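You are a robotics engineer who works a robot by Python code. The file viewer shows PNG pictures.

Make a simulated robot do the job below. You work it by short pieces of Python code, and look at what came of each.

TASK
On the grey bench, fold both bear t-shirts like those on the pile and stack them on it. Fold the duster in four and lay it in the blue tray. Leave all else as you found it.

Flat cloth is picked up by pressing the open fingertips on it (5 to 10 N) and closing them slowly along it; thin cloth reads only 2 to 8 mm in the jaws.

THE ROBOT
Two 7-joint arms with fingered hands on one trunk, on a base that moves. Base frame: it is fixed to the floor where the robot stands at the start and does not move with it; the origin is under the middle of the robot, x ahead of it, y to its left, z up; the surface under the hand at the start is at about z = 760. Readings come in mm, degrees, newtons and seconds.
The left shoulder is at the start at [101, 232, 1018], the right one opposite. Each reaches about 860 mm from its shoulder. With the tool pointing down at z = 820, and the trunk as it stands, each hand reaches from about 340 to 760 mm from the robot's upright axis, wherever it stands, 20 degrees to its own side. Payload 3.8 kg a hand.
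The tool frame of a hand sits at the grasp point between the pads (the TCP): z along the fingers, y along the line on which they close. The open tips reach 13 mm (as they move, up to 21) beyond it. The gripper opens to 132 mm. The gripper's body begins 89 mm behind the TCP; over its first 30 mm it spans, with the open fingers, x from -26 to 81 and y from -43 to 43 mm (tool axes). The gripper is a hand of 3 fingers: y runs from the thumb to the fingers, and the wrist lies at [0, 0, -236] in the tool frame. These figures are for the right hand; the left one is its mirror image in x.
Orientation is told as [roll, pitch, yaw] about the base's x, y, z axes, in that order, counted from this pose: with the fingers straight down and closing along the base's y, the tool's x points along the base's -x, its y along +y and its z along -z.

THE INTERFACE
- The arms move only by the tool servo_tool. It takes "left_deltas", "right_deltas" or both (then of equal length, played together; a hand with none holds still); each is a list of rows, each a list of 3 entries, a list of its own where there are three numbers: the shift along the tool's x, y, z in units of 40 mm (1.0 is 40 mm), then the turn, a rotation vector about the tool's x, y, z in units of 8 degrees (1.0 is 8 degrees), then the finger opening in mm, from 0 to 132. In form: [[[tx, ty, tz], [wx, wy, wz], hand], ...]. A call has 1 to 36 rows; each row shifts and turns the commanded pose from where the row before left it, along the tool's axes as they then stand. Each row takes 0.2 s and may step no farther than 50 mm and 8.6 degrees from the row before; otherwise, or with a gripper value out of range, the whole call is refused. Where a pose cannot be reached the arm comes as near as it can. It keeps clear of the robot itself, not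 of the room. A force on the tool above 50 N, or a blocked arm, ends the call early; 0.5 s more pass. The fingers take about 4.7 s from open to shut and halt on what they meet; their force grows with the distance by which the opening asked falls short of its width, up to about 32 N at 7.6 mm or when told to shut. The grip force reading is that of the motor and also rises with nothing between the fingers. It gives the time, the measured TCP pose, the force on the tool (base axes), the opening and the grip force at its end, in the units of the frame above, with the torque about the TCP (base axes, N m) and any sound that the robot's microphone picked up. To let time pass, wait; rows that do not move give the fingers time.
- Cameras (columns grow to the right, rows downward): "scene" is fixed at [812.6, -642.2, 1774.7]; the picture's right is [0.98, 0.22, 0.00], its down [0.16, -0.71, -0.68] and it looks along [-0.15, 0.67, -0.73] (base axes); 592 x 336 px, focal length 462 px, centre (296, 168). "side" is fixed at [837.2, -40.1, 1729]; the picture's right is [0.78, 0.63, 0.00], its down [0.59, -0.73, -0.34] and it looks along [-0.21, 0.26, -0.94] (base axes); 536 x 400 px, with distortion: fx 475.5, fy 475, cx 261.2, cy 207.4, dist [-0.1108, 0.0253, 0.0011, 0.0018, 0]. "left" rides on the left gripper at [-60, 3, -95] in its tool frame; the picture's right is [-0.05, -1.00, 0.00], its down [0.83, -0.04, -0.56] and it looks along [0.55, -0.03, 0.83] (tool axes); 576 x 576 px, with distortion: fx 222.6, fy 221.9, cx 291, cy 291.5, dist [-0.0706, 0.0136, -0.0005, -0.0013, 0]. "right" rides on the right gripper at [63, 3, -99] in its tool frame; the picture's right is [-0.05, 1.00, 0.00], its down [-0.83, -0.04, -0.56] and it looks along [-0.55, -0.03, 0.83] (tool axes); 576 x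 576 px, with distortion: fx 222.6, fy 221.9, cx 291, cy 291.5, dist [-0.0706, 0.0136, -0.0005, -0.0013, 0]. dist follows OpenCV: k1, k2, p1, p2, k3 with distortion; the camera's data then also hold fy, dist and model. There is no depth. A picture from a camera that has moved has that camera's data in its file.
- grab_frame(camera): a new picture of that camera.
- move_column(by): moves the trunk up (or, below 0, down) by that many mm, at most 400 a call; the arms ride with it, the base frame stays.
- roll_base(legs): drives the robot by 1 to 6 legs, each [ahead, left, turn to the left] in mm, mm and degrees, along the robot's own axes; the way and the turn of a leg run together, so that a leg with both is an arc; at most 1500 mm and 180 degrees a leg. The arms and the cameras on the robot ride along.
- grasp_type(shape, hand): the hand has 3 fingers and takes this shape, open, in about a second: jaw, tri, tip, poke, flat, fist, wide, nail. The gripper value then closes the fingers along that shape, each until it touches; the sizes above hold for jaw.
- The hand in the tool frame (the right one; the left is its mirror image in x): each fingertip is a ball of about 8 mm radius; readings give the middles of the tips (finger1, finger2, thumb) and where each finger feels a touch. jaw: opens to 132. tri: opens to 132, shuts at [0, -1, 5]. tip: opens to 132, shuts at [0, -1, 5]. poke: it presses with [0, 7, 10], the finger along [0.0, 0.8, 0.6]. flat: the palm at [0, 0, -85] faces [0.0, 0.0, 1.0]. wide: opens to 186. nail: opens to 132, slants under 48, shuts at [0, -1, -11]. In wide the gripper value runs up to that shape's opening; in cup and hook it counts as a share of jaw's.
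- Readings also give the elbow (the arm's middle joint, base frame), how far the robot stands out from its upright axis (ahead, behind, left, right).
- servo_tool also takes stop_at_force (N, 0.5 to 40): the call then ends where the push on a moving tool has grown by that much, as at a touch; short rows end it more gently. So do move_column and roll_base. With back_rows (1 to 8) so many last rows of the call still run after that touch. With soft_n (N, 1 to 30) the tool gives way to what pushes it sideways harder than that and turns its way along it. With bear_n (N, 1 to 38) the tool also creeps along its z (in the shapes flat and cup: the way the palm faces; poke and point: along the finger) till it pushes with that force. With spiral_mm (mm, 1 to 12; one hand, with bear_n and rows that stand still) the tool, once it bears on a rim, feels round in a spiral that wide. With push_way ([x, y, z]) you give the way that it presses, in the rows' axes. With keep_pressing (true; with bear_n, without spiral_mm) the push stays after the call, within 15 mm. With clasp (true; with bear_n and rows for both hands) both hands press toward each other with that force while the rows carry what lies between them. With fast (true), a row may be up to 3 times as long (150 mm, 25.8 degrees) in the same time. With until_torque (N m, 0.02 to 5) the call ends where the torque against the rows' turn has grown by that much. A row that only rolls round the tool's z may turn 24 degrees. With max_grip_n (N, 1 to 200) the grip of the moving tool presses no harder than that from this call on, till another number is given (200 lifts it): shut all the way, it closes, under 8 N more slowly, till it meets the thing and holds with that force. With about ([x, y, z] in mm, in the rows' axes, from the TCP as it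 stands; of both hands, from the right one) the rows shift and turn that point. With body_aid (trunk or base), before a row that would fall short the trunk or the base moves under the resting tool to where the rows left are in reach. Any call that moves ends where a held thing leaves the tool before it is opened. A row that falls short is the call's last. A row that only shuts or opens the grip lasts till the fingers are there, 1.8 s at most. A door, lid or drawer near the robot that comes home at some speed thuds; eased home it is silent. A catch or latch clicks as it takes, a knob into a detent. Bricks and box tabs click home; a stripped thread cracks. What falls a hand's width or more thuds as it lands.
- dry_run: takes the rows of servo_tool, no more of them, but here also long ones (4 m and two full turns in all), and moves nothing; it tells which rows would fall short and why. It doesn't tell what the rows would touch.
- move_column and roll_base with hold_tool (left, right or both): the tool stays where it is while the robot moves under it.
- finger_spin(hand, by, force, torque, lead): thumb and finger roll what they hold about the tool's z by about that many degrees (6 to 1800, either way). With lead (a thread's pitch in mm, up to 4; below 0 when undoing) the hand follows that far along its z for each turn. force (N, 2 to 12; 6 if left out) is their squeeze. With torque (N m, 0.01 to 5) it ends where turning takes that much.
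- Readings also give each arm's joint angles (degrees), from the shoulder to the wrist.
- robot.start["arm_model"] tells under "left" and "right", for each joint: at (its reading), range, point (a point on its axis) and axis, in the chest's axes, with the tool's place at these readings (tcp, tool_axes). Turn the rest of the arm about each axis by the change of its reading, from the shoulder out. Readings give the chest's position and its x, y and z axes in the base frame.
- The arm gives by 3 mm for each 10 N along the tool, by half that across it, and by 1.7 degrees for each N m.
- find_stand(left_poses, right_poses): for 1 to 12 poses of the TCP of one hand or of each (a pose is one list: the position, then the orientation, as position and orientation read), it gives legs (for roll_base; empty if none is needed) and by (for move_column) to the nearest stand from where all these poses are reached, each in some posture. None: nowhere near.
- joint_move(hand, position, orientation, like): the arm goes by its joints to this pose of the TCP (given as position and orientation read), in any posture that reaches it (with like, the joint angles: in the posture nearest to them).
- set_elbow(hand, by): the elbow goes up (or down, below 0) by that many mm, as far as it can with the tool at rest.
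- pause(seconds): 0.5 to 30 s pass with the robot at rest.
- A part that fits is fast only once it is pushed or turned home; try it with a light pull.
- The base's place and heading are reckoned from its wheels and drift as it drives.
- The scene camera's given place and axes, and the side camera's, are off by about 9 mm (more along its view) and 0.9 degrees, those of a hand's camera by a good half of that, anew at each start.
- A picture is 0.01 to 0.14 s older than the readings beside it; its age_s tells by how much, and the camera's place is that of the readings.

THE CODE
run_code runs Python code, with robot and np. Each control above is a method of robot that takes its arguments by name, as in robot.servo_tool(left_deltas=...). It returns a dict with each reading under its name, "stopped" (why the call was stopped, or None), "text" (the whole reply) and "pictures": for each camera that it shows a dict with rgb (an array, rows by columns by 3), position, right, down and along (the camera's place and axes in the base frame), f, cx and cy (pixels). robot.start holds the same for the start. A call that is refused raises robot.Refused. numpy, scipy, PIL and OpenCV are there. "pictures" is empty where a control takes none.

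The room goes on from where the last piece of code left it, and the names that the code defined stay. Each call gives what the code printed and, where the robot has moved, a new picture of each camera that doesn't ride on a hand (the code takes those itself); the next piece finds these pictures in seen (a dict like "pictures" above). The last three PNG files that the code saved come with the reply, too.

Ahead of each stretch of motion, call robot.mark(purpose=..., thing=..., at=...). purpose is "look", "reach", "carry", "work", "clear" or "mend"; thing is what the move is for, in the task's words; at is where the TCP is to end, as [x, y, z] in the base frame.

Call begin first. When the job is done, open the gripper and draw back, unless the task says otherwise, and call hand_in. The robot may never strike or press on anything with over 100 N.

Request:
begin()

```text
The code runs in /workdir/runs/start0.
clock: 0.0
left_position: [449.7, 409.6, 883.2]
left_orientation: [0.2, -0.3, 0.3]
left_force: [0.0, 0.0, 0.0]
left_ft_torque: [0.0, 0.0, 0.0]
left_opening: 131.9
left_gripper_force: 0.1
left_shape: jaw
left_fingertips: [[-12.3, 74.6, 5.3], [11.4, 74.2, 5.9], [0.1, -74.9, 4.2]]
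left_joint angles: [137.1, 3.3, 96.3, 110.5, -102.5, -96.8, 4.6]
left_elbow: [398.0, 117.0, 1076.1]
right_position: [368.5, -26.1, 920.8]
right_orientation: [0.3, -0.1, 0.4]
right_force: [0.0, 0.0, 0.0]
right_ft_torque: [0.0, 0.0, 0.0]
right_opening: 131.9
right_gripper_force: 0.0
right_shape: jaw
right_fingertips: [[11.0, 73.5, 5.1], [-12.5, 73.9, 4.9], [-0.2, -75.1, 3.6]]
right_joint angles: [131.0, 49.9, -63.5, 119.3, 111.2, -98.0, 11.3]
right_elbow: [401.0, -319.9, 1104.0]
trunk travel left (down, up): [-306.0, 175.0]
robot x, y, heading: [-3.8, -0.8, 0.1]
stands out: [540.0, 290.0, 490.0, 380.0]
chest position: [54.4, -0.1, 1007.3]
chest axes: [[0.8467, 0.0, -0.5321], [0.0, 1.0, 0.0], [0.5321, 0.0, 0.8467]]
at 0 s; pictures: scene, side
```

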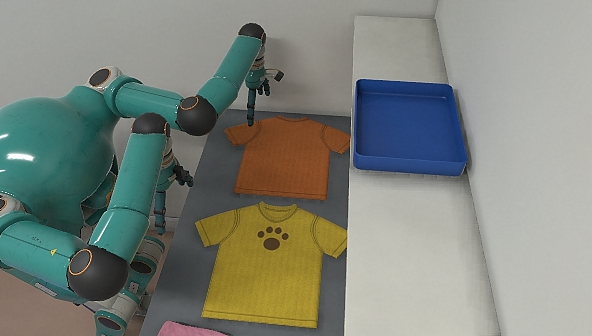

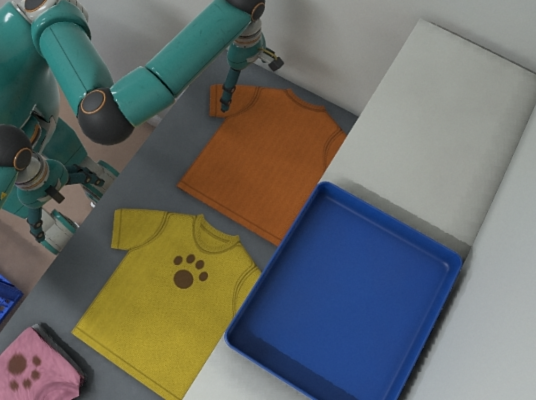

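```python
from PIL import Image
import cv2
print(robot.start.keys())
print(robot.start['arm_model'])
def save(p,name,scale=2):
    im=Image.fromarray(np.asarray(p['rgb']).astype(np.uint8))
    im=im.resize((int(im.width*scale),int(im.height*scale)),Image.LANCZOS); im.save(name)
P={}
for c in ['scene','side','left','right']:
    r=robot.grab_frame(camera=c)
    P[c]=r['pictures'][c]
    print(c,{k:v for k,v in P[c].items() if k!='rgb'})
save(P['scene'],'scene.png',2.5);save(P['left'],'left.png',1.8);save(P['right'],'right.png',1.8)
save(P['side'],'side_0.png',2.5)
import os;print(os.getcwd())
```

```text
dict_keys(['stopped', 'text', 'clock', 'left_position', 'left_orientation', 'left_force', 'left_ft_torque', 'left_opening', 'left_gripper_force', 'left_shape', 'left_fingertips', 'left_joint angles', 'left_elbow', 'right_position', 'right_orientation', 'right_force', 'right_ft_torque', 'right_opening', 'right_gripper_force', 'right_shape', 'right_fingertips', 'right_joint angles', 'right_elbow', 'trunk travel left (down, up)', 'robot x, y, heading', 'stands out', 'chest position', 'chest axes', 'pictures', 'arm_model'])
{'left': {'at': [137.1, 3.27, 96.35, 110.45, -102.53, -96.83, 4.62], 'range': [[-66.0, 170.0], [-23.0, 147.0], [-147.0, 147.0], [2.0, 144.0], [-164.0, 164.0], [-115.0, 115.0], [-172.0, 172.0]], 'point': [[20.0, 173.9, 0.0], [33.9, 232.5, 33.8], [97.8, 189.9, 92.6], [254.1, 117.0, 241.1], [274.7, 208.3, 275.6], [274.2, 408.6, 304.7], [303.7, 408.8, 258.3]], 'axis': [[0.0, -0.9553, -0.2955], [-0.7325, -0.2012, 0.6503], [-0.6608, 0.4399, -0.6082], [-0.7099, -0.1032, 0.6967], [0.0026, -0.9896, -0.1439], [0.8415, -0.0756, 0.5349], [-0.5367, -0.004, 0.8438]], 'slides': [False, False, False, False, False, False, False], 'tcp': [401.0, 409.5, 105.3], 'tool_axes':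 [[-0.8438, -0.005, -0.5367], [-0.0064, 1.0, 0.0007], [0.5367, 0.004, -0.8438]]}, 'right': {'at': [131.02, 49.93, -63.54, 119.26, 111.19, -97.97, 11.27], 'range': [[-66.0, 170.0], [-23.0, 147.0], [-147.0, 147.0], [2.0, 144.0], [-164.0, 164.0], [-115.0, 115.0], [-172.0, 172.0]], 'point': [[20.0, -173.9, 0.0], [35.4, -232.9, 32.3], [96.8, -267.1, 98.7], [242.1, -319.9, 265.7], [236.1, -223.6, 290.7], [186.2, -27.5, 293.7], [215.5, -27.2, 247.2]], 'axis': [[0.0, -0.9553, 0.2955], [0.6563, -0.223, -0.7208], [0.6346, -0.3536, 0.6872], [-0.7694, -0.2052, 0.6049], [-0.2467, 0.969, 0.015], [0.8275, 0.2025, 0.5237], [0.5338, 0.0058, -0.8456]], 'slides': [False, False, False, False, False, False, False], 'tcp': [312.3, -26.1, 93.9], 'tool_axes': [[-0.8456, -0.0072, -0.5338], [-0.0092, 1.0, 0.001], [0.5338, 0.0058, -0.8456]]}}
scene {'position': array([ 812.6, -642.2, 1774.7]), 'right': array([0.9763, 0.2163, 0.    ]), 'down': array([ 0.158 , -0.7134, -0.6827]), 'along': array([-0.1476,  0.6665, -0.7307]), 'f': 461.6, 'cx': 296.0, 'cy': 168.0, 'age_s': 0.061}
side {'position': array([ 837.2,  -40.1, 1729. ]), 'right': array([0.7787, 0.6274, 0.    ]), 'down': array([ 0.5903, -0.7327, -0.3387]), 'along': array([-0.2125,  0.2637, -0.9409]), 'f': 475.5, 'cx': 261.2, 'cy': 207.4, 'fy': 475.0, 'dist': array([-0.1108,  0.0253,  0.0011,  0.0018,  0.    ]), 'model': 'radial', 'age_s': 0.065}
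left {'position': array([509.6, 412.2, 978.6]), 'right': array([ 0.0576, -0.9984, -0.0046]), 'down': array([-0.8323, -0.0507,  0.5521]), 'along': array([-0.5514, -0.028 , -0.8338]), 'f': 222.6, 'cx': 291.0, 'cy': 291.5, 'fy': 221.9, 'dist': array([-0.0706,  0.0136, -0.0005, -0.0013,  0.    ]), 'model': 'radial', 'age_s': 0.046}
right {'position': array([ 306.1,  -24. , 1019.1]), 'right': array([0.044 , 0.999 , 0.0065]), 'down': array([ 0.8309, -0.0402,  0.5549]), 'along': array([ 0.5547, -0.0191, -0.8319]), 'f': 222.6, 'cx': 291.0, 'cy': 291.5, 'fy': 221.9, 'dist': array([-0.0706,  0.0136, -0.0005, -0.0013,  0.    ]), 'model': 'radial', 'age_s': 0.031}
/workdir/runs/start0
at 0 s; pictures: left.png, right.png, side_0.png
```

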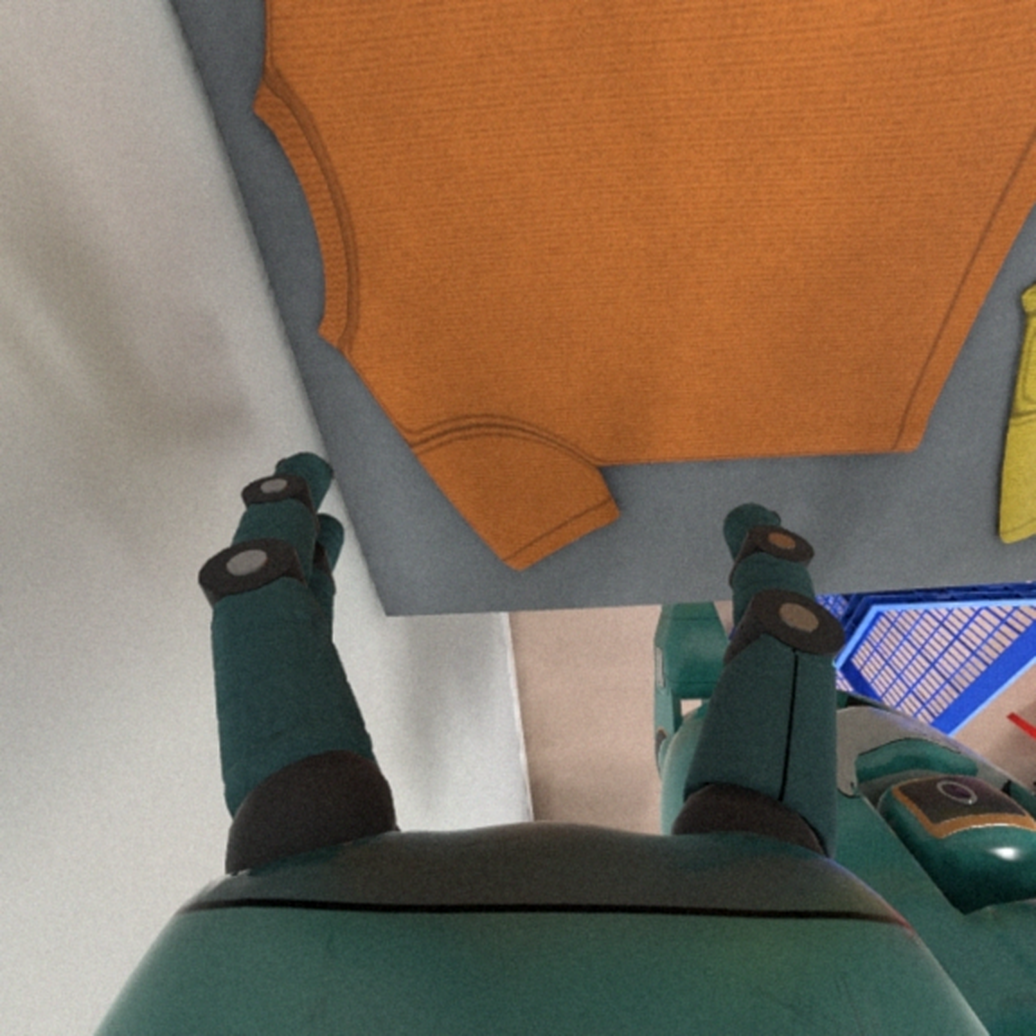

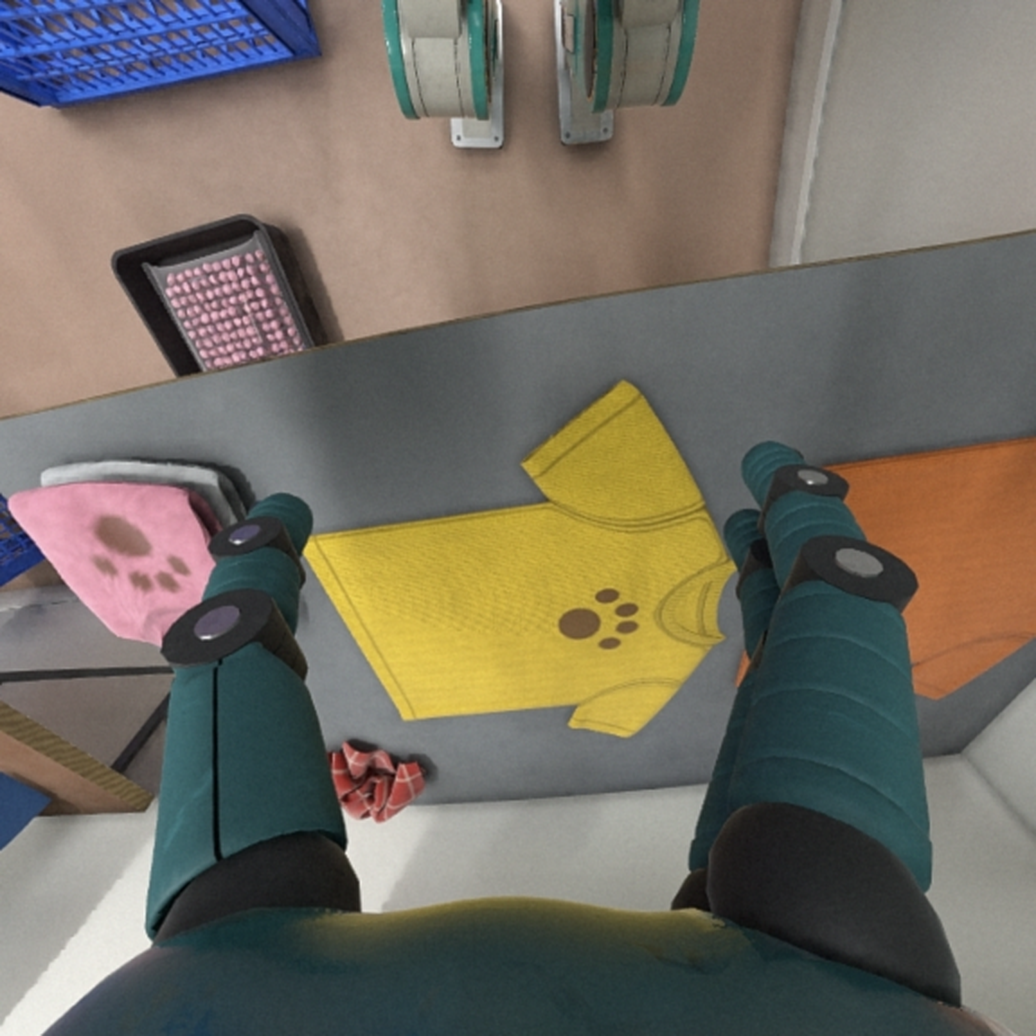

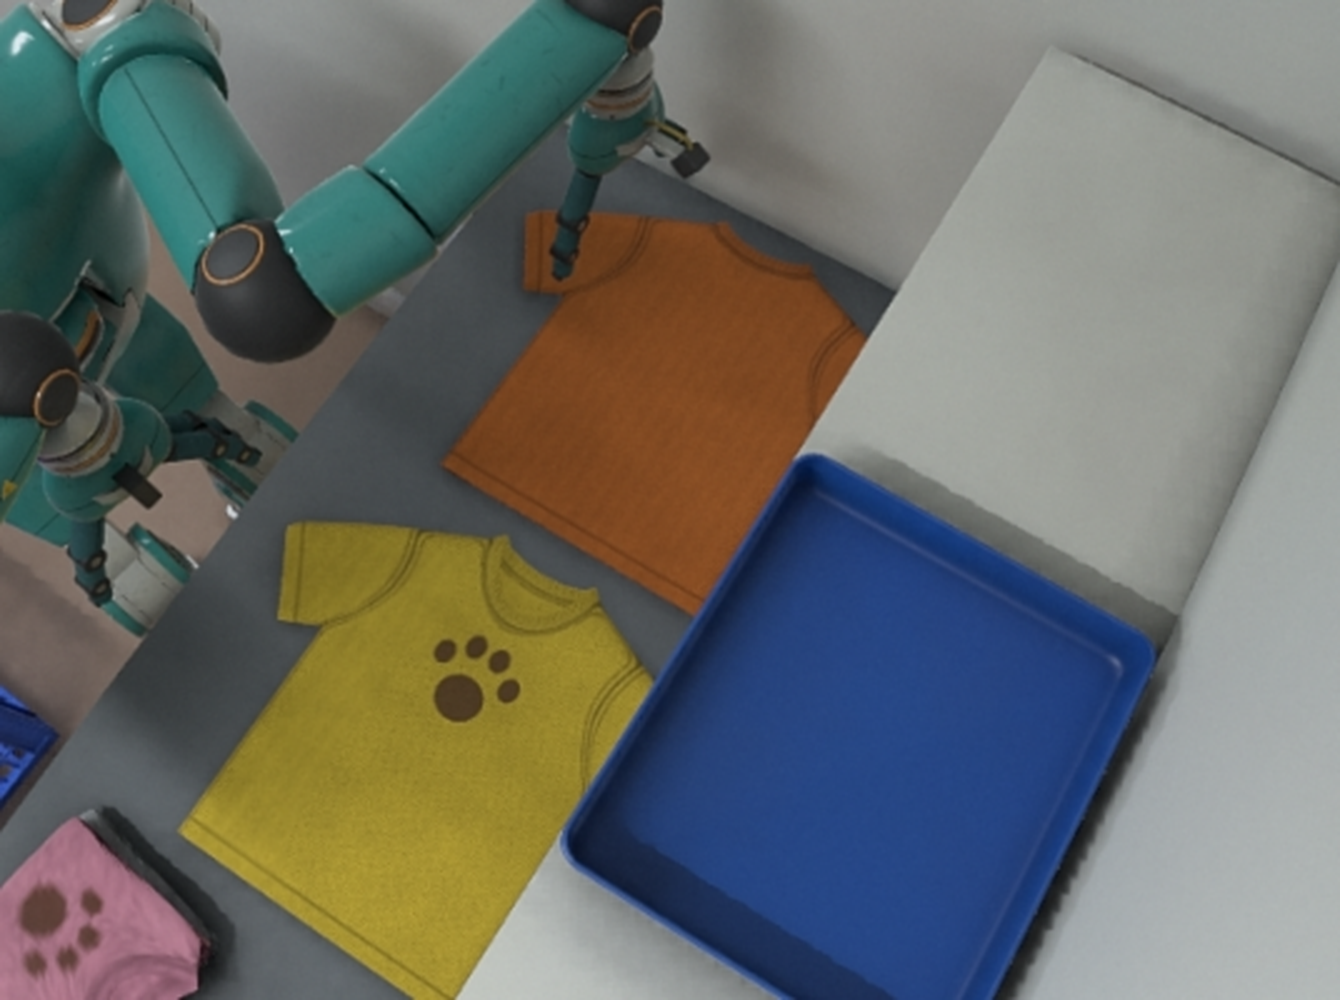

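```python
def proj(p,X):
    X=np.asarray(X,float); d=X-p['position']
    x=d@p['right'];y=d@p['down'];z=d@p['along']
    a=x/z;b=y/z
    if 'dist' in p:
        k1,k2,p1,p2,k3=p['dist']; r2=a*a+b*b
        f=1+k1*r2+k2*r2*r2+k3*r2**3
        a,b=a*f+2*p1*a*b+p2*(r2+2*a*a), b*f+p1*(r2+2*b*b)+2*p2*a*b
    u=p['cx']+p['f']*a; v=p['cy']+p.get('fy',p['f'])*b
    return np.stack([np.where(z>1,u,-1e4),np.where(z>1,v,-1e4)],-1)
def ray(p,uv):
    K=np.array([[p['f'],0,p['cx']],[0,p.get('fy',p['f']),p['cy']],[0,0,1.]])
    n=cv2.undistortPointsIter(np.array(uv,float).reshape(1,1,2),K,np.array(p.get('dist',np.zeros(5)),float),None,None,(3,100,1e-9)).ravel()
    d=n[0]*p['right']+n[1]*p['down']+p['along']; return d/np.linalg.norm(d)
def onz(p,uv,z=760):
    d=ray(p,uv); return p['position']+d*(z-p['position'][2])/d[2]
def tri(obs):
    A=np.zeros((3,3));b=np.zeros(3)
    for p,uv in obs:
        d=ray(p,uv);M=np.eye(3)-np.outer(d,d);A+=M;b+=M@p['position']
    X=np.linalg.solve(A,b)
    return X,[np.round(proj(p,X)-uv,1) for p,uv in obs]
def ortho(p,name=None,z=760,xr=(300,1000),yr=(-700,600),s=1.0,grid=50,gain=1.0):
    # picture: up=+x, left=+y
    xs=np.arange(xr[1],xr[0],-1/s); ys=np.arange(yr[1],yr[0],-1/s)
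    Y,X=np.meshgrid(ys,xs); W=np.stack([X,Y,np.full_like(X,z,dtype=float)],-1)
    uv=proj(p,W).astype(np.float32)
    im=cv2.remap(np.asarray(p['rgb']).astype(np.uint8),uv[...,0],uv[...,1],cv2.INTER_CUBIC)
    im=np.clip(im*gain,0,255).astype(np.uint8)
    im=np.ascontiguousarray(im)
    if grid:
        ov=im.copy()
        for x in range(int(np.ceil(xr[0]/grid))*grid,int(xr[1])+1,grid):
            r=int(round((xr[1]-x)*s)); cv2.line(ov,(0,r),(im.shape[1],r),(255,255,255),1)
        for y in range(int(np.ceil(yr[0]/grid))*grid,int(yr[1])+1,grid):
            c=int(round((yr[1]-y)*s)); cv2.line(ov,(c,0),(c,im.shape[0]),(255,255,255),1)
        im=cv2.addWeighted(ov,0.3,im,0.7,0)
        for x in range(int(np.ceil(xr[0]/grid))*grid,int(xr[1])+1,grid):
            r=int(round((xr[1]-x)*s)); cv2.putText(im,str(x),(2,r-2),0,0.42,(0,255,0),1)
        for y in range(int(np.ceil(yr[0]/grid))*grid,int(yr[1])+1,grid):
            c=int(round((yr[1]-y)*s)); cv2.putText(im,str(y),(c+2,12),0,0.42,(0,255,0),1)
    if name: Image.fromarray(im).save(name)
    return im
ortho(P['scene'],'o1.png');ortho(P['side'],'o2.png');ortho(P['right'],'o3.png',xr=(300,1100))
```

```text
at 0 s; pictures: o1.png, o2.png, o3.png
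```

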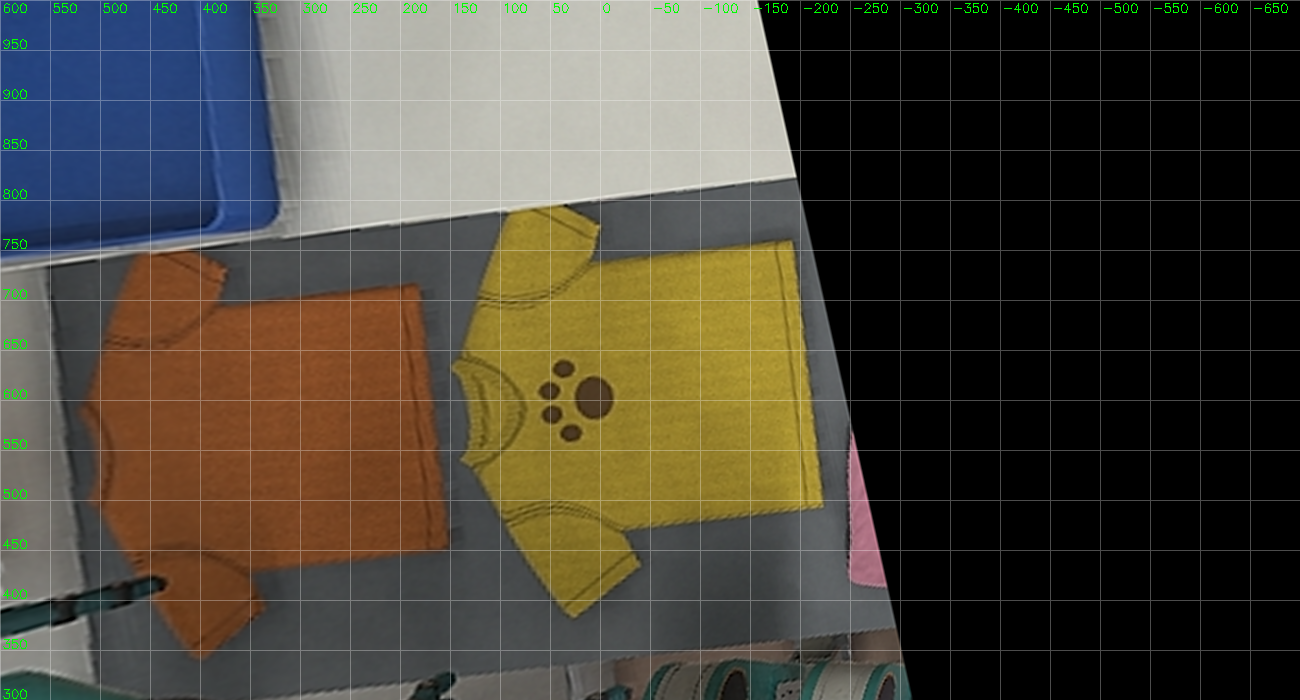

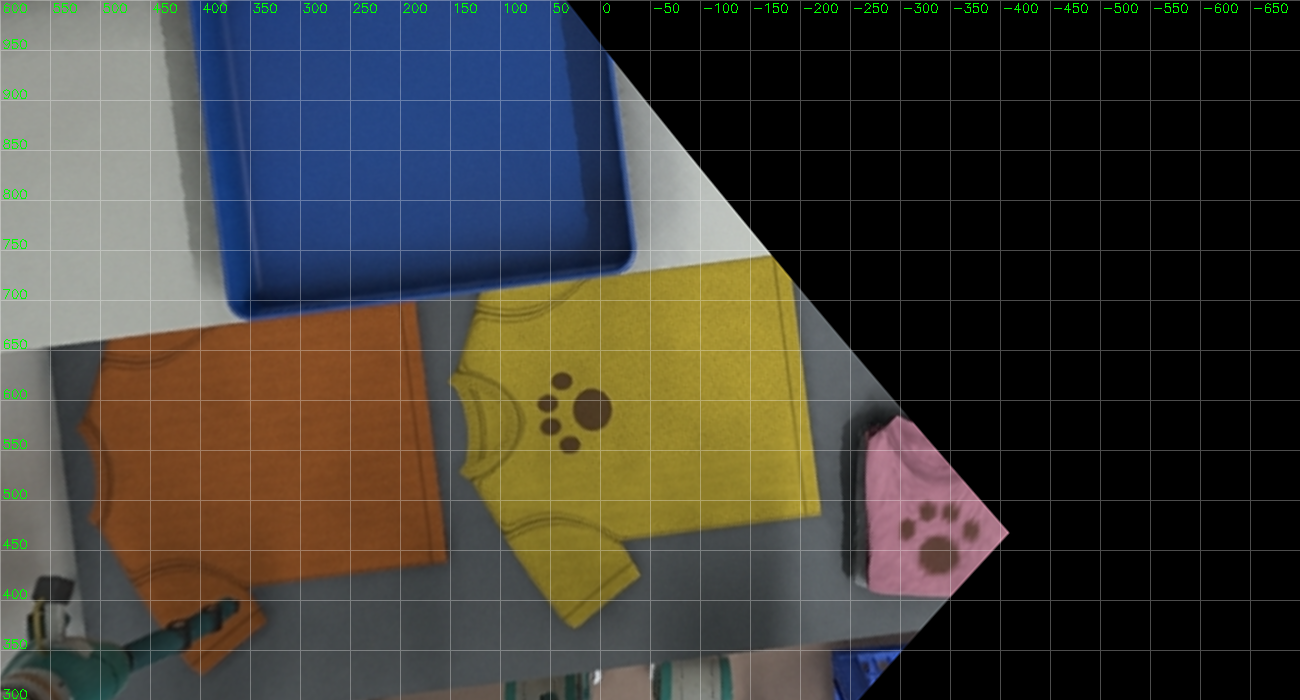

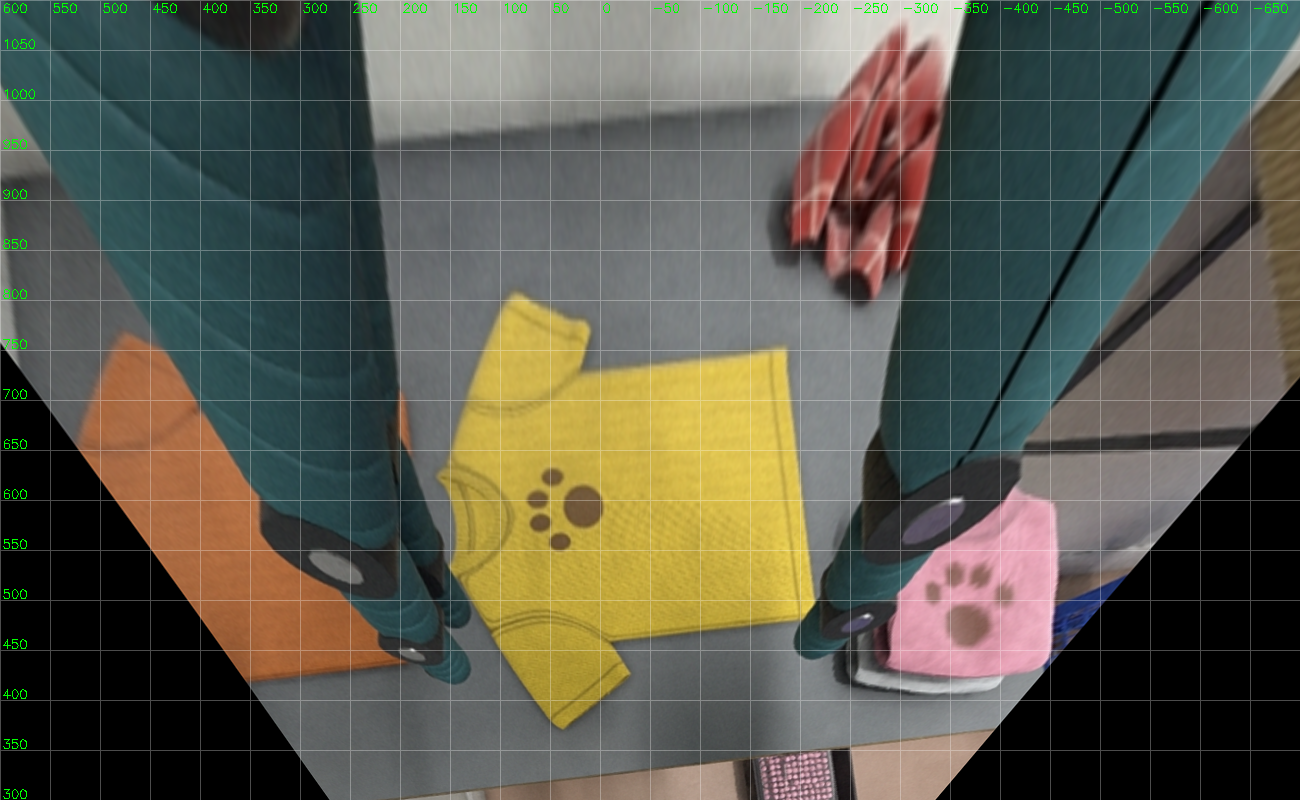

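View /workdir/runs/start0/scene.png

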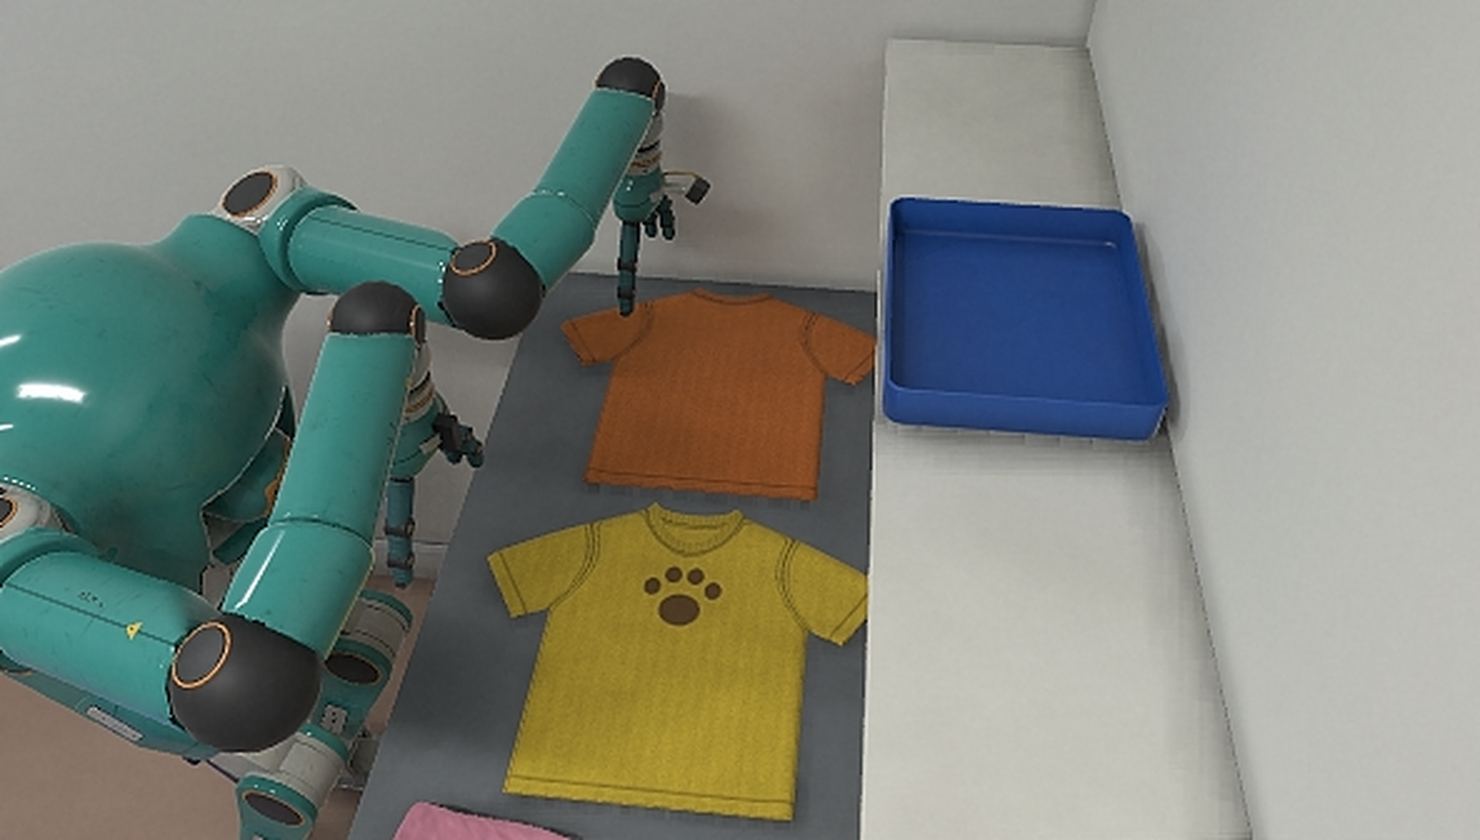

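```python
S=P['scene'];D=P['side'];R=P['right'];L=P['left']
def sc(u,v,k): return np.array([(u+0.5)/k-0.5,(v+0.5)/k-0.5])
print('shelf front-left corner',tri([(S,sc(886,38,2.5)),(D,sc(1053,45,2.5))]))
print('tray corner FL rim',tri([(S,sc(895,200,2.5)),(D,sc(805,457,2.5))]))
print('tray corner FR rim',tri([(S,sc(887,385,2.5)),(D,sc(565,852,2.5))]))
print('tray corner BL rim',tri([(S,sc(1128,214,2.5)),(D,sc(1156,645,2.5))]))
print('paw yellow',tri([(S,sc(679,610,2.5)),(D,sc(458,697,2.5)),(R,sc(579,624,1.8))]))
print('paw yellow',tri([(S,sc(679,610,2.5)),(D,sc(458,697,2.5))]))
print('pink paw',tri([(D,sc(43,909,2.5)),(R,sc(124,537,1.8))]))
print('yellow hem near',tri([(S,sc(503,793,2.5)),(D,sc(179,831,2.5)),(R,sc(303,540,1.8))]))
print('yellow sleeve tip near',tri([(S,sc(487,553,2.5)),(D,sc(287,523,2.5)),(R,sc(626,379,1.8))]))
print('orange hem near',tri([(S,sc(585,481,2.5)),(D,sc(442,464,2.5)),(L,sc(917,451,1.8))]))
print('orange sleeve tip near',tri([(S,sc(561,322,2.5)),(D,sc(526,213,2.5)),(L,sc(519,571,1.8))]))
def crop(p,box,name,k=5):
    im=Image.fromarray(np.asarray(p['rgb']).astype(np.uint8)).crop(box); im=im.resize((im.width*k,im.height*k),Image.BICUBIC); im.save(name)
crop(R,(0,230,260,490),'c1.png',4); crop(D,(0,300,130,400),'c2.png',8)
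ortho(L,'o4.png',xr=(200,700),yr=(0,650),s=1.5)
```

```text
shelf front-left corner (array([ 708.30608927,  529.90752227, 1142.06418373]), [array([-2.5, -1.2]), array([3.2, 3.6])])
tray corner FL rim (array([ 758.42008969,  186.67312686, 1178.50395439]), [array([-3.1, -1.1]), array([4.1, 4. ])])
tray corner FR rim (array([ 784.76984506,  -35.36091211, 1173.89470958]), [array([-1.8, -0.5]), array([2.2, 2.1])])
tray corner BL rim (array([ 954.02658529,  221.24808175, 1167.59314897]), [array([-4.7, -0.2]), array([6.7, 4.8])])
paw yellow (array([595.92755341,  11.6303913 , 756.25963317]), [array([-2. , -1.6]), array([3.4, 0.8]), array([-3.2, -0.5])])
paw yellow (array([596.55151752,   7.69494866, 759.00933754]), [array([-2.2, -0.9]), array([2.1, 2.2])])
pink paw (array([ 456.11491498, -327.90144489,  788.58636762]), [array([0.3, 0. ]), array([-0.5, -0.1])])
yellow hem near (array([ 489.14370219, -218.95606455,  751.53449811]), [array([-1. , -0.9]), array([2.5, 0.9]), array([-2.5, -0.7])])
yellow sleeve tip near (array([373.26694643,  33.82648891, 757.83504548]), [array([-2.2, -0.6]), array([ 3.3, -1. ]), array([-5.4,  2.1])])
orange hem near (array([439.70668911, 158.41503045, 752.25968681]), [array([-3.7, -0.6]), array([1.8, 0. ]), array([ 3.2, -6.6])])
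orange sleeve tip near (array([332.65794689, 402.38049502, 763.72829936]), [array([-2.5, -0.6]), array([ 3.2, -0.1]), array([ 3.4, -2.2])])
at 0 s; pictures: c1.png, c2.png, o4.png
```

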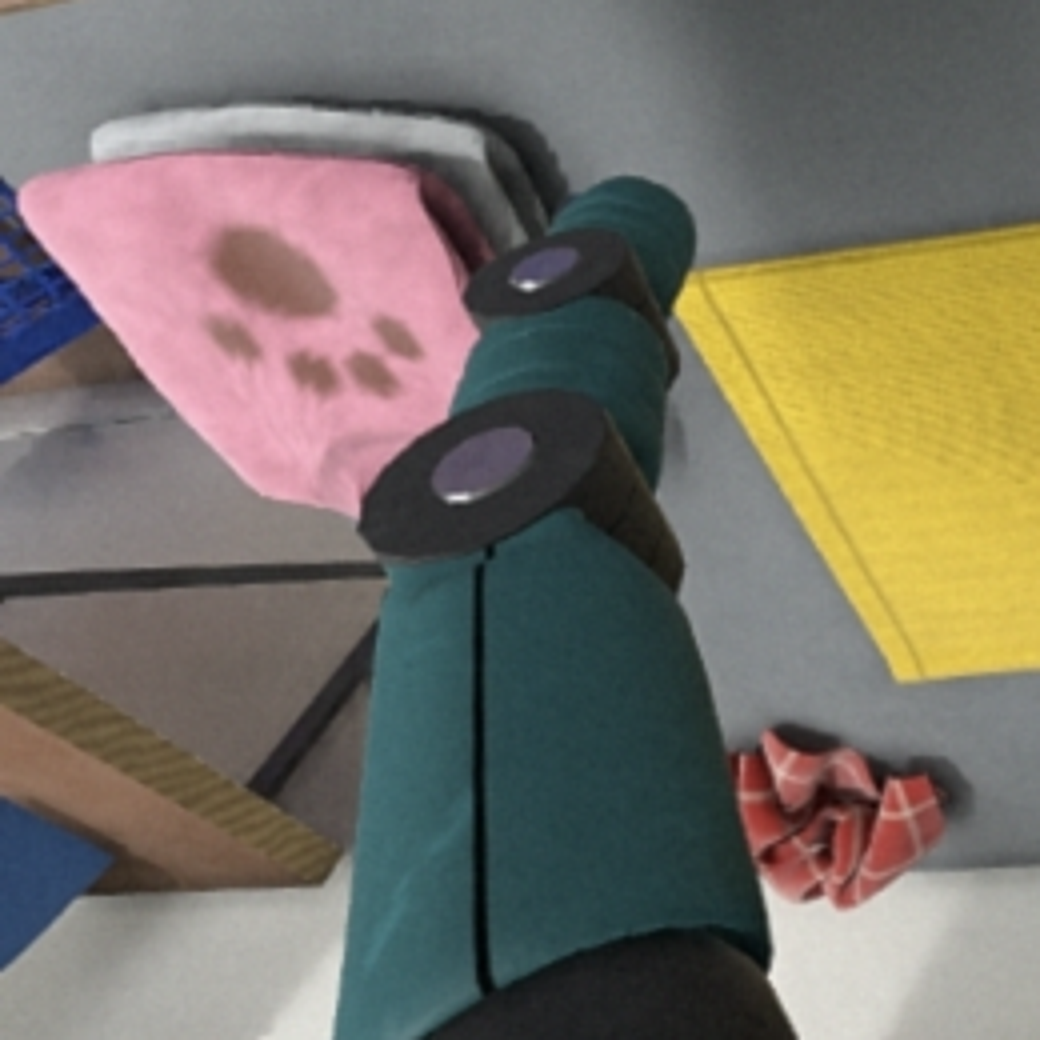

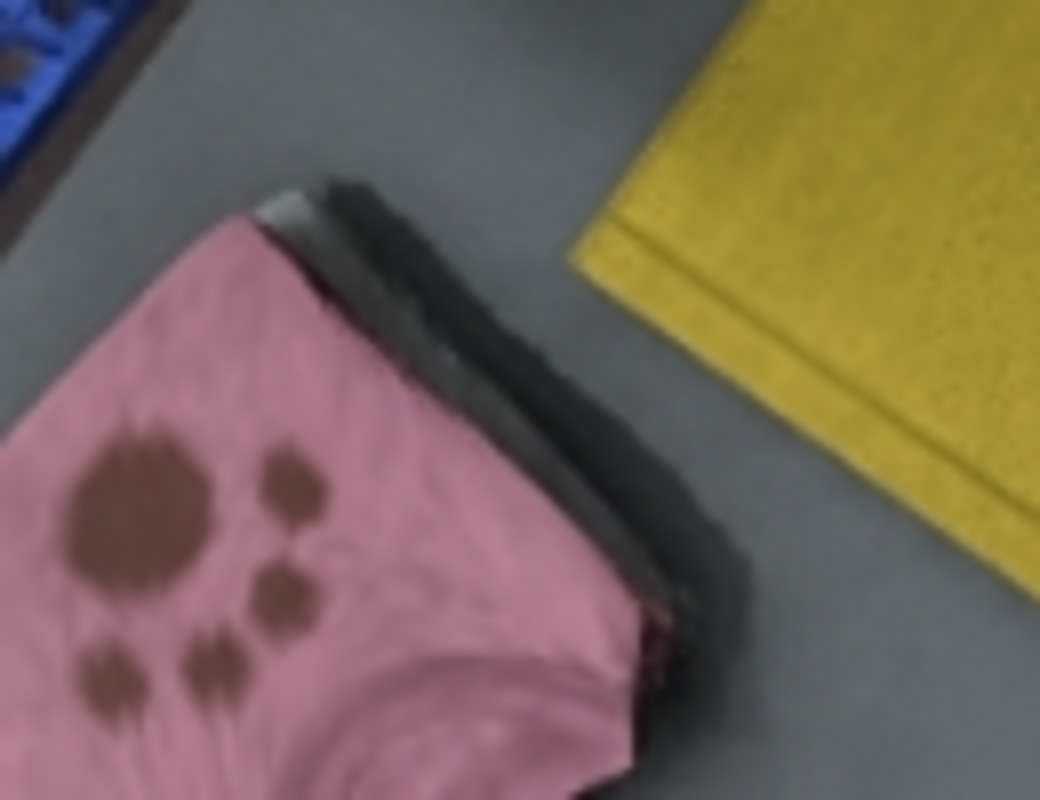

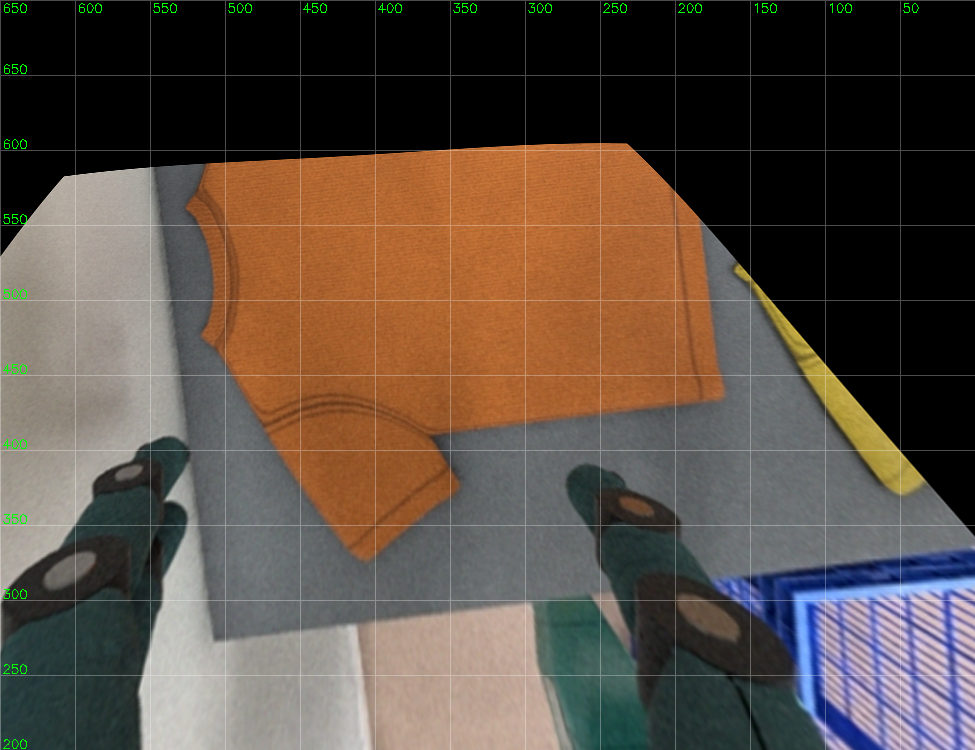

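```python
ortho(R,'o1.png',z=789,xr=(350,650),yr=(-480,-180),s=3,grid=25)
ortho(D,'o2.png',z=789,xr=(350,650),yr=(-480,-180),s=3,grid=25)
ortho(R,'o3.png',z=0,xr=(-200,1200),yr=(-1200,700),s=0.6,grid=100)
print(robot.start['text'])
```

```text
clock: 0.0
left_position: [449.7, 409.6, 883.2]
left_orientation: [0.2, -0.3, 0.3]
left_force: [0.0, 0.0, 0.0]
left_ft_torque: [0.0, 0.0, 0.0]
left_opening: 131.9
left_gripper_force: 0.1
left_shape: jaw
left_fingertips: [[-12.3, 74.6, 5.3], [11.4, 74.2, 5.9], [0.1, -74.9, 4.2]]
left_joint angles: [137.1, 3.3, 96.3, 110.5, -102.5, -96.8, 4.6]
left_elbow: [398.0, 117.0, 1076.1]
right_position: [368.5, -26.1, 920.8]
right_orientation: [0.3, -0.1, 0.4]
right_force: [0.0, 0.0, 0.0]
right_ft_torque: [0.0, 0.0, 0.0]
right_opening: 131.9
right_gripper_force: 0.0
right_shape: jaw
right_fingertips: [[11.0, 73.5, 5.1], [-12.5, 73.9, 4.9], [-0.2, -75.1, 3.6]]
right_joint angles: [131.0, 49.9, -63.5, 119.3, 111.2, -98.0, 11.3]
right_elbow: [401.0, -319.9, 1104.0]
trunk travel left (down, up): [-306.0, 175.0]
robot x, y, heading: [-3.8, -0.8, 0.1]
stands out: [540.0, 290.0, 490.0, 380.0]
chest position: [54.4, -0.1, 1007.3]
chest axes: [[0.8467, 0.0, -0.5321], [0.0, 1.0, 0.0], [0.5321, 0.0, 0.8467]]
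at 0 s; pictures: o1.png, o2.png, o3.png
```

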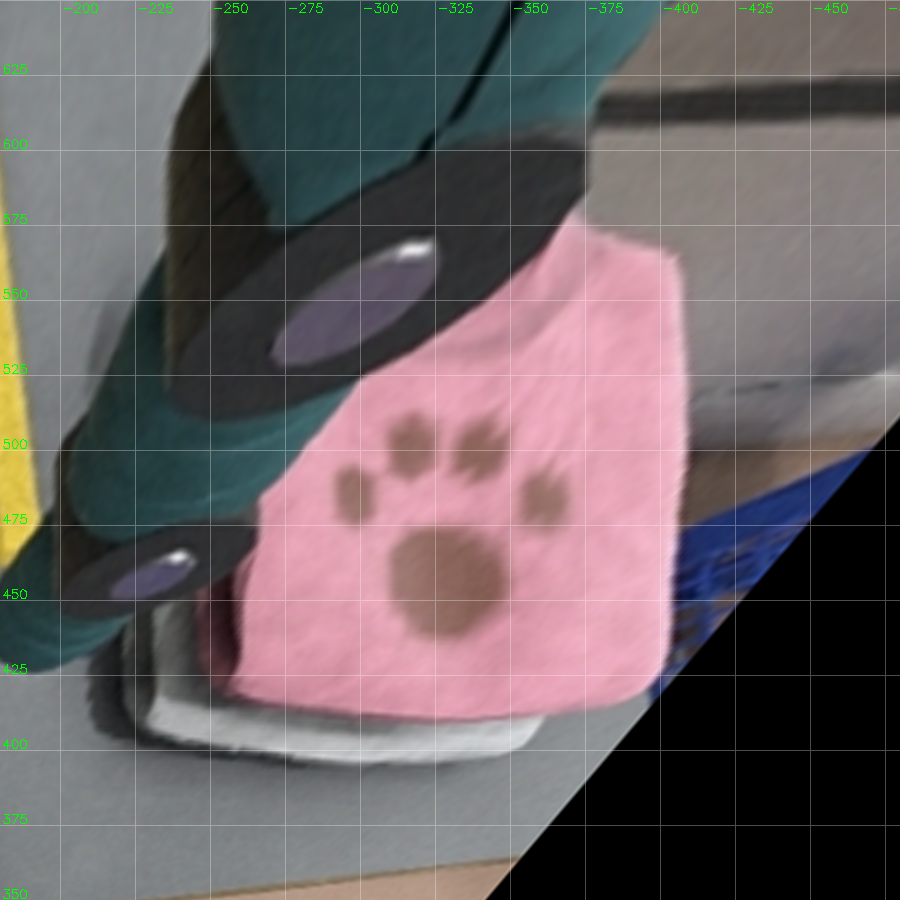

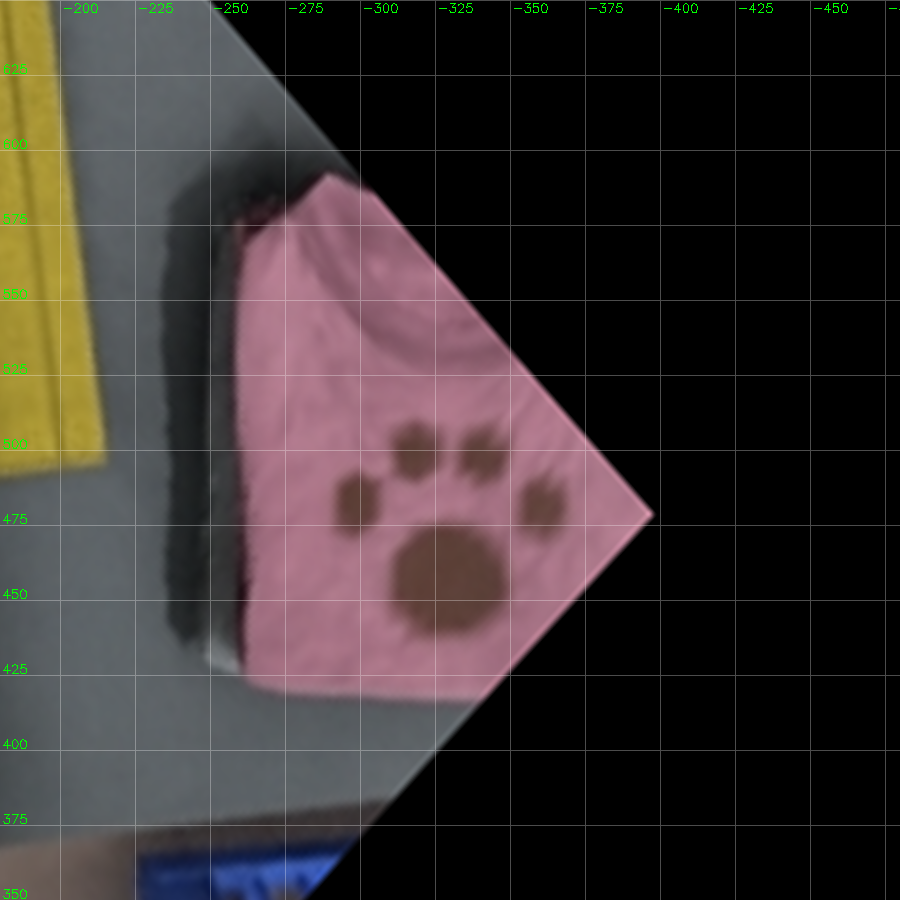

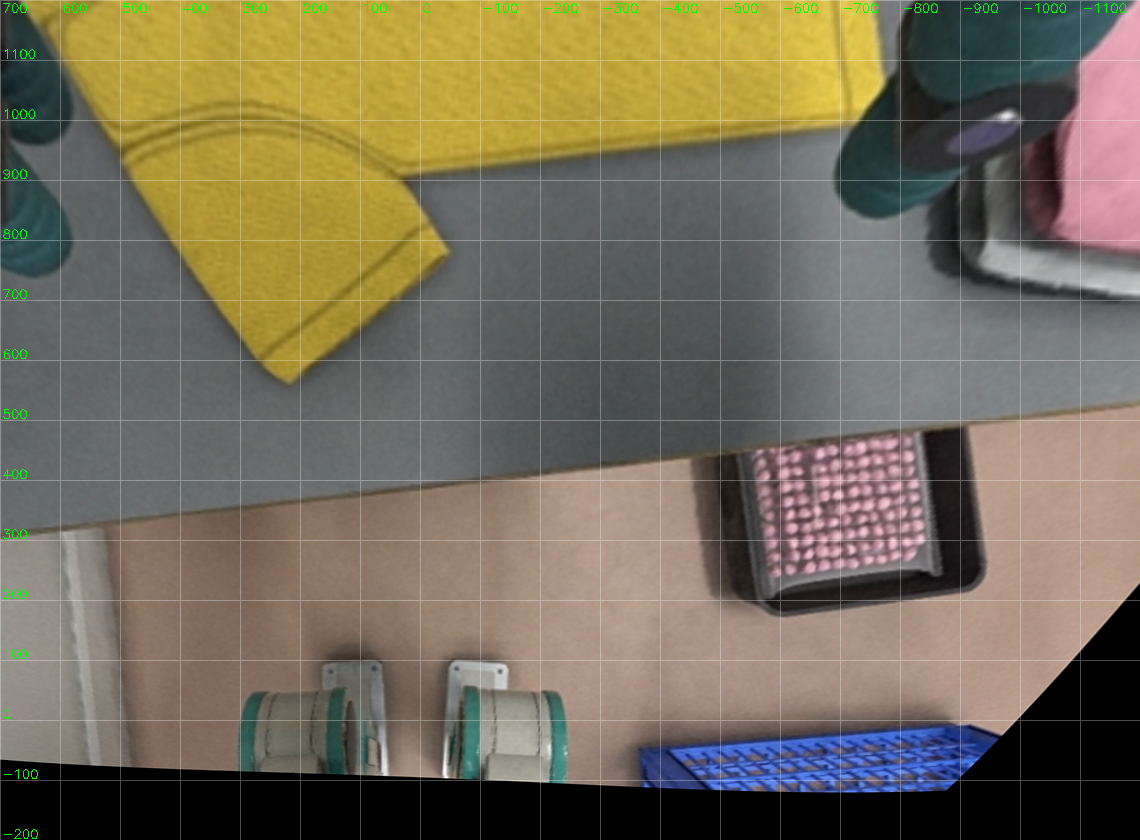

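```python
from scipy.spatial.transform import Rotation as Rot, Slerp
R0=np.diag([-1.,1,-1])
def o2R(o): return Rot.from_euler('xyz',o,degrees=True).as_matrix()@R0
def R2o(Rm): return Rot.from_matrix(Rm@R0.T).as_euler('xyz',degrees=True)
ST=robot.start
def pose(h,st=None):
    st=st or ST
    return np.array(st[h+'_position'],float),o2R(st[h+'_orientation'])
def tips(h,st=None):
    st=st or ST
    p,Rm=pose(h,st); return p+np.array(st[h+'_fingertips'])@Rm.T
def over(p,pts,name,k=2,rad=8,box=None):
    im=cv2.resize(np.asarray(p['rgb']).astype(np.uint8),None,fx=k,fy=k,interpolation=cv2.INTER_CUBIC)
    for X in pts:
        uv=(proj(p,X)+0.5)*k-0.5; dep=np.linalg.norm(X-p['position'])
        cv2.circle(im,(int(round(uv[0])),int(round(uv[1]))),max(2,int(rad*p['f']/dep*k)),(255,0,0),1)
        cv2.circle(im,(int(round(uv[0])),int(round(uv[1]))),1,(255,0,0),-1)
    if box: im=im[int(box[1]*k):int(box[3]*k),int(box[0]*k):int(box[2]*k)]
    if name: Image.fromarray(im).save(name)
    return im
a=over(L,tips('left'),None,3,box=(100,210,500,370)); b=over(R,tips('right'),None,3,box=(100,210,500,370))
Image.fromarray(np.vstack([a,b])).save('t1.png')
allt=np.vstack([tips('left'),tips('right')])
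over(S,allt,'t2.png',5,box=(120,50,320,260)); over(D,allt,'t3.png',4,box=(0,0,300,270))
r=robot.dry_run(right_deltas=[[[-5,5,3],[0,0,0],40]])
print(r)
```

```text
{'stopped': None, 'text': 'right hand would fall short: row 1 (row 1: the arm would meet the other arm; short by 196.0 mm and 0.0 degrees; another posture of the arm reaches the last pose; with body_aid the robot looks for a place from which the rows are in reach)\nright fingertips at the last pose, as now bent (base frame): [[555.0, 250.0, 798.0], [579.0, 250.0, 798.0], [568.0, 101.0, 798.0]]', 'right hand would fall short': 'row 1 (row 1: the arm would meet the other arm; short by 196.0 mm and 0.0 degrees; another posture of the arm reaches the last pose; with body_aid the robot looks for a place from which the rows are in reach)', 'right fingertips at the last pose, as now bent (base frame)': [[555.0, 250.0, 798.0], [579.0, 250.0, 798.0], [568.0, 101.0, 798.0]], 'pictures': {}}
at 0 s; pictures: scene, side, t1.png, t2.png, t3.png
```

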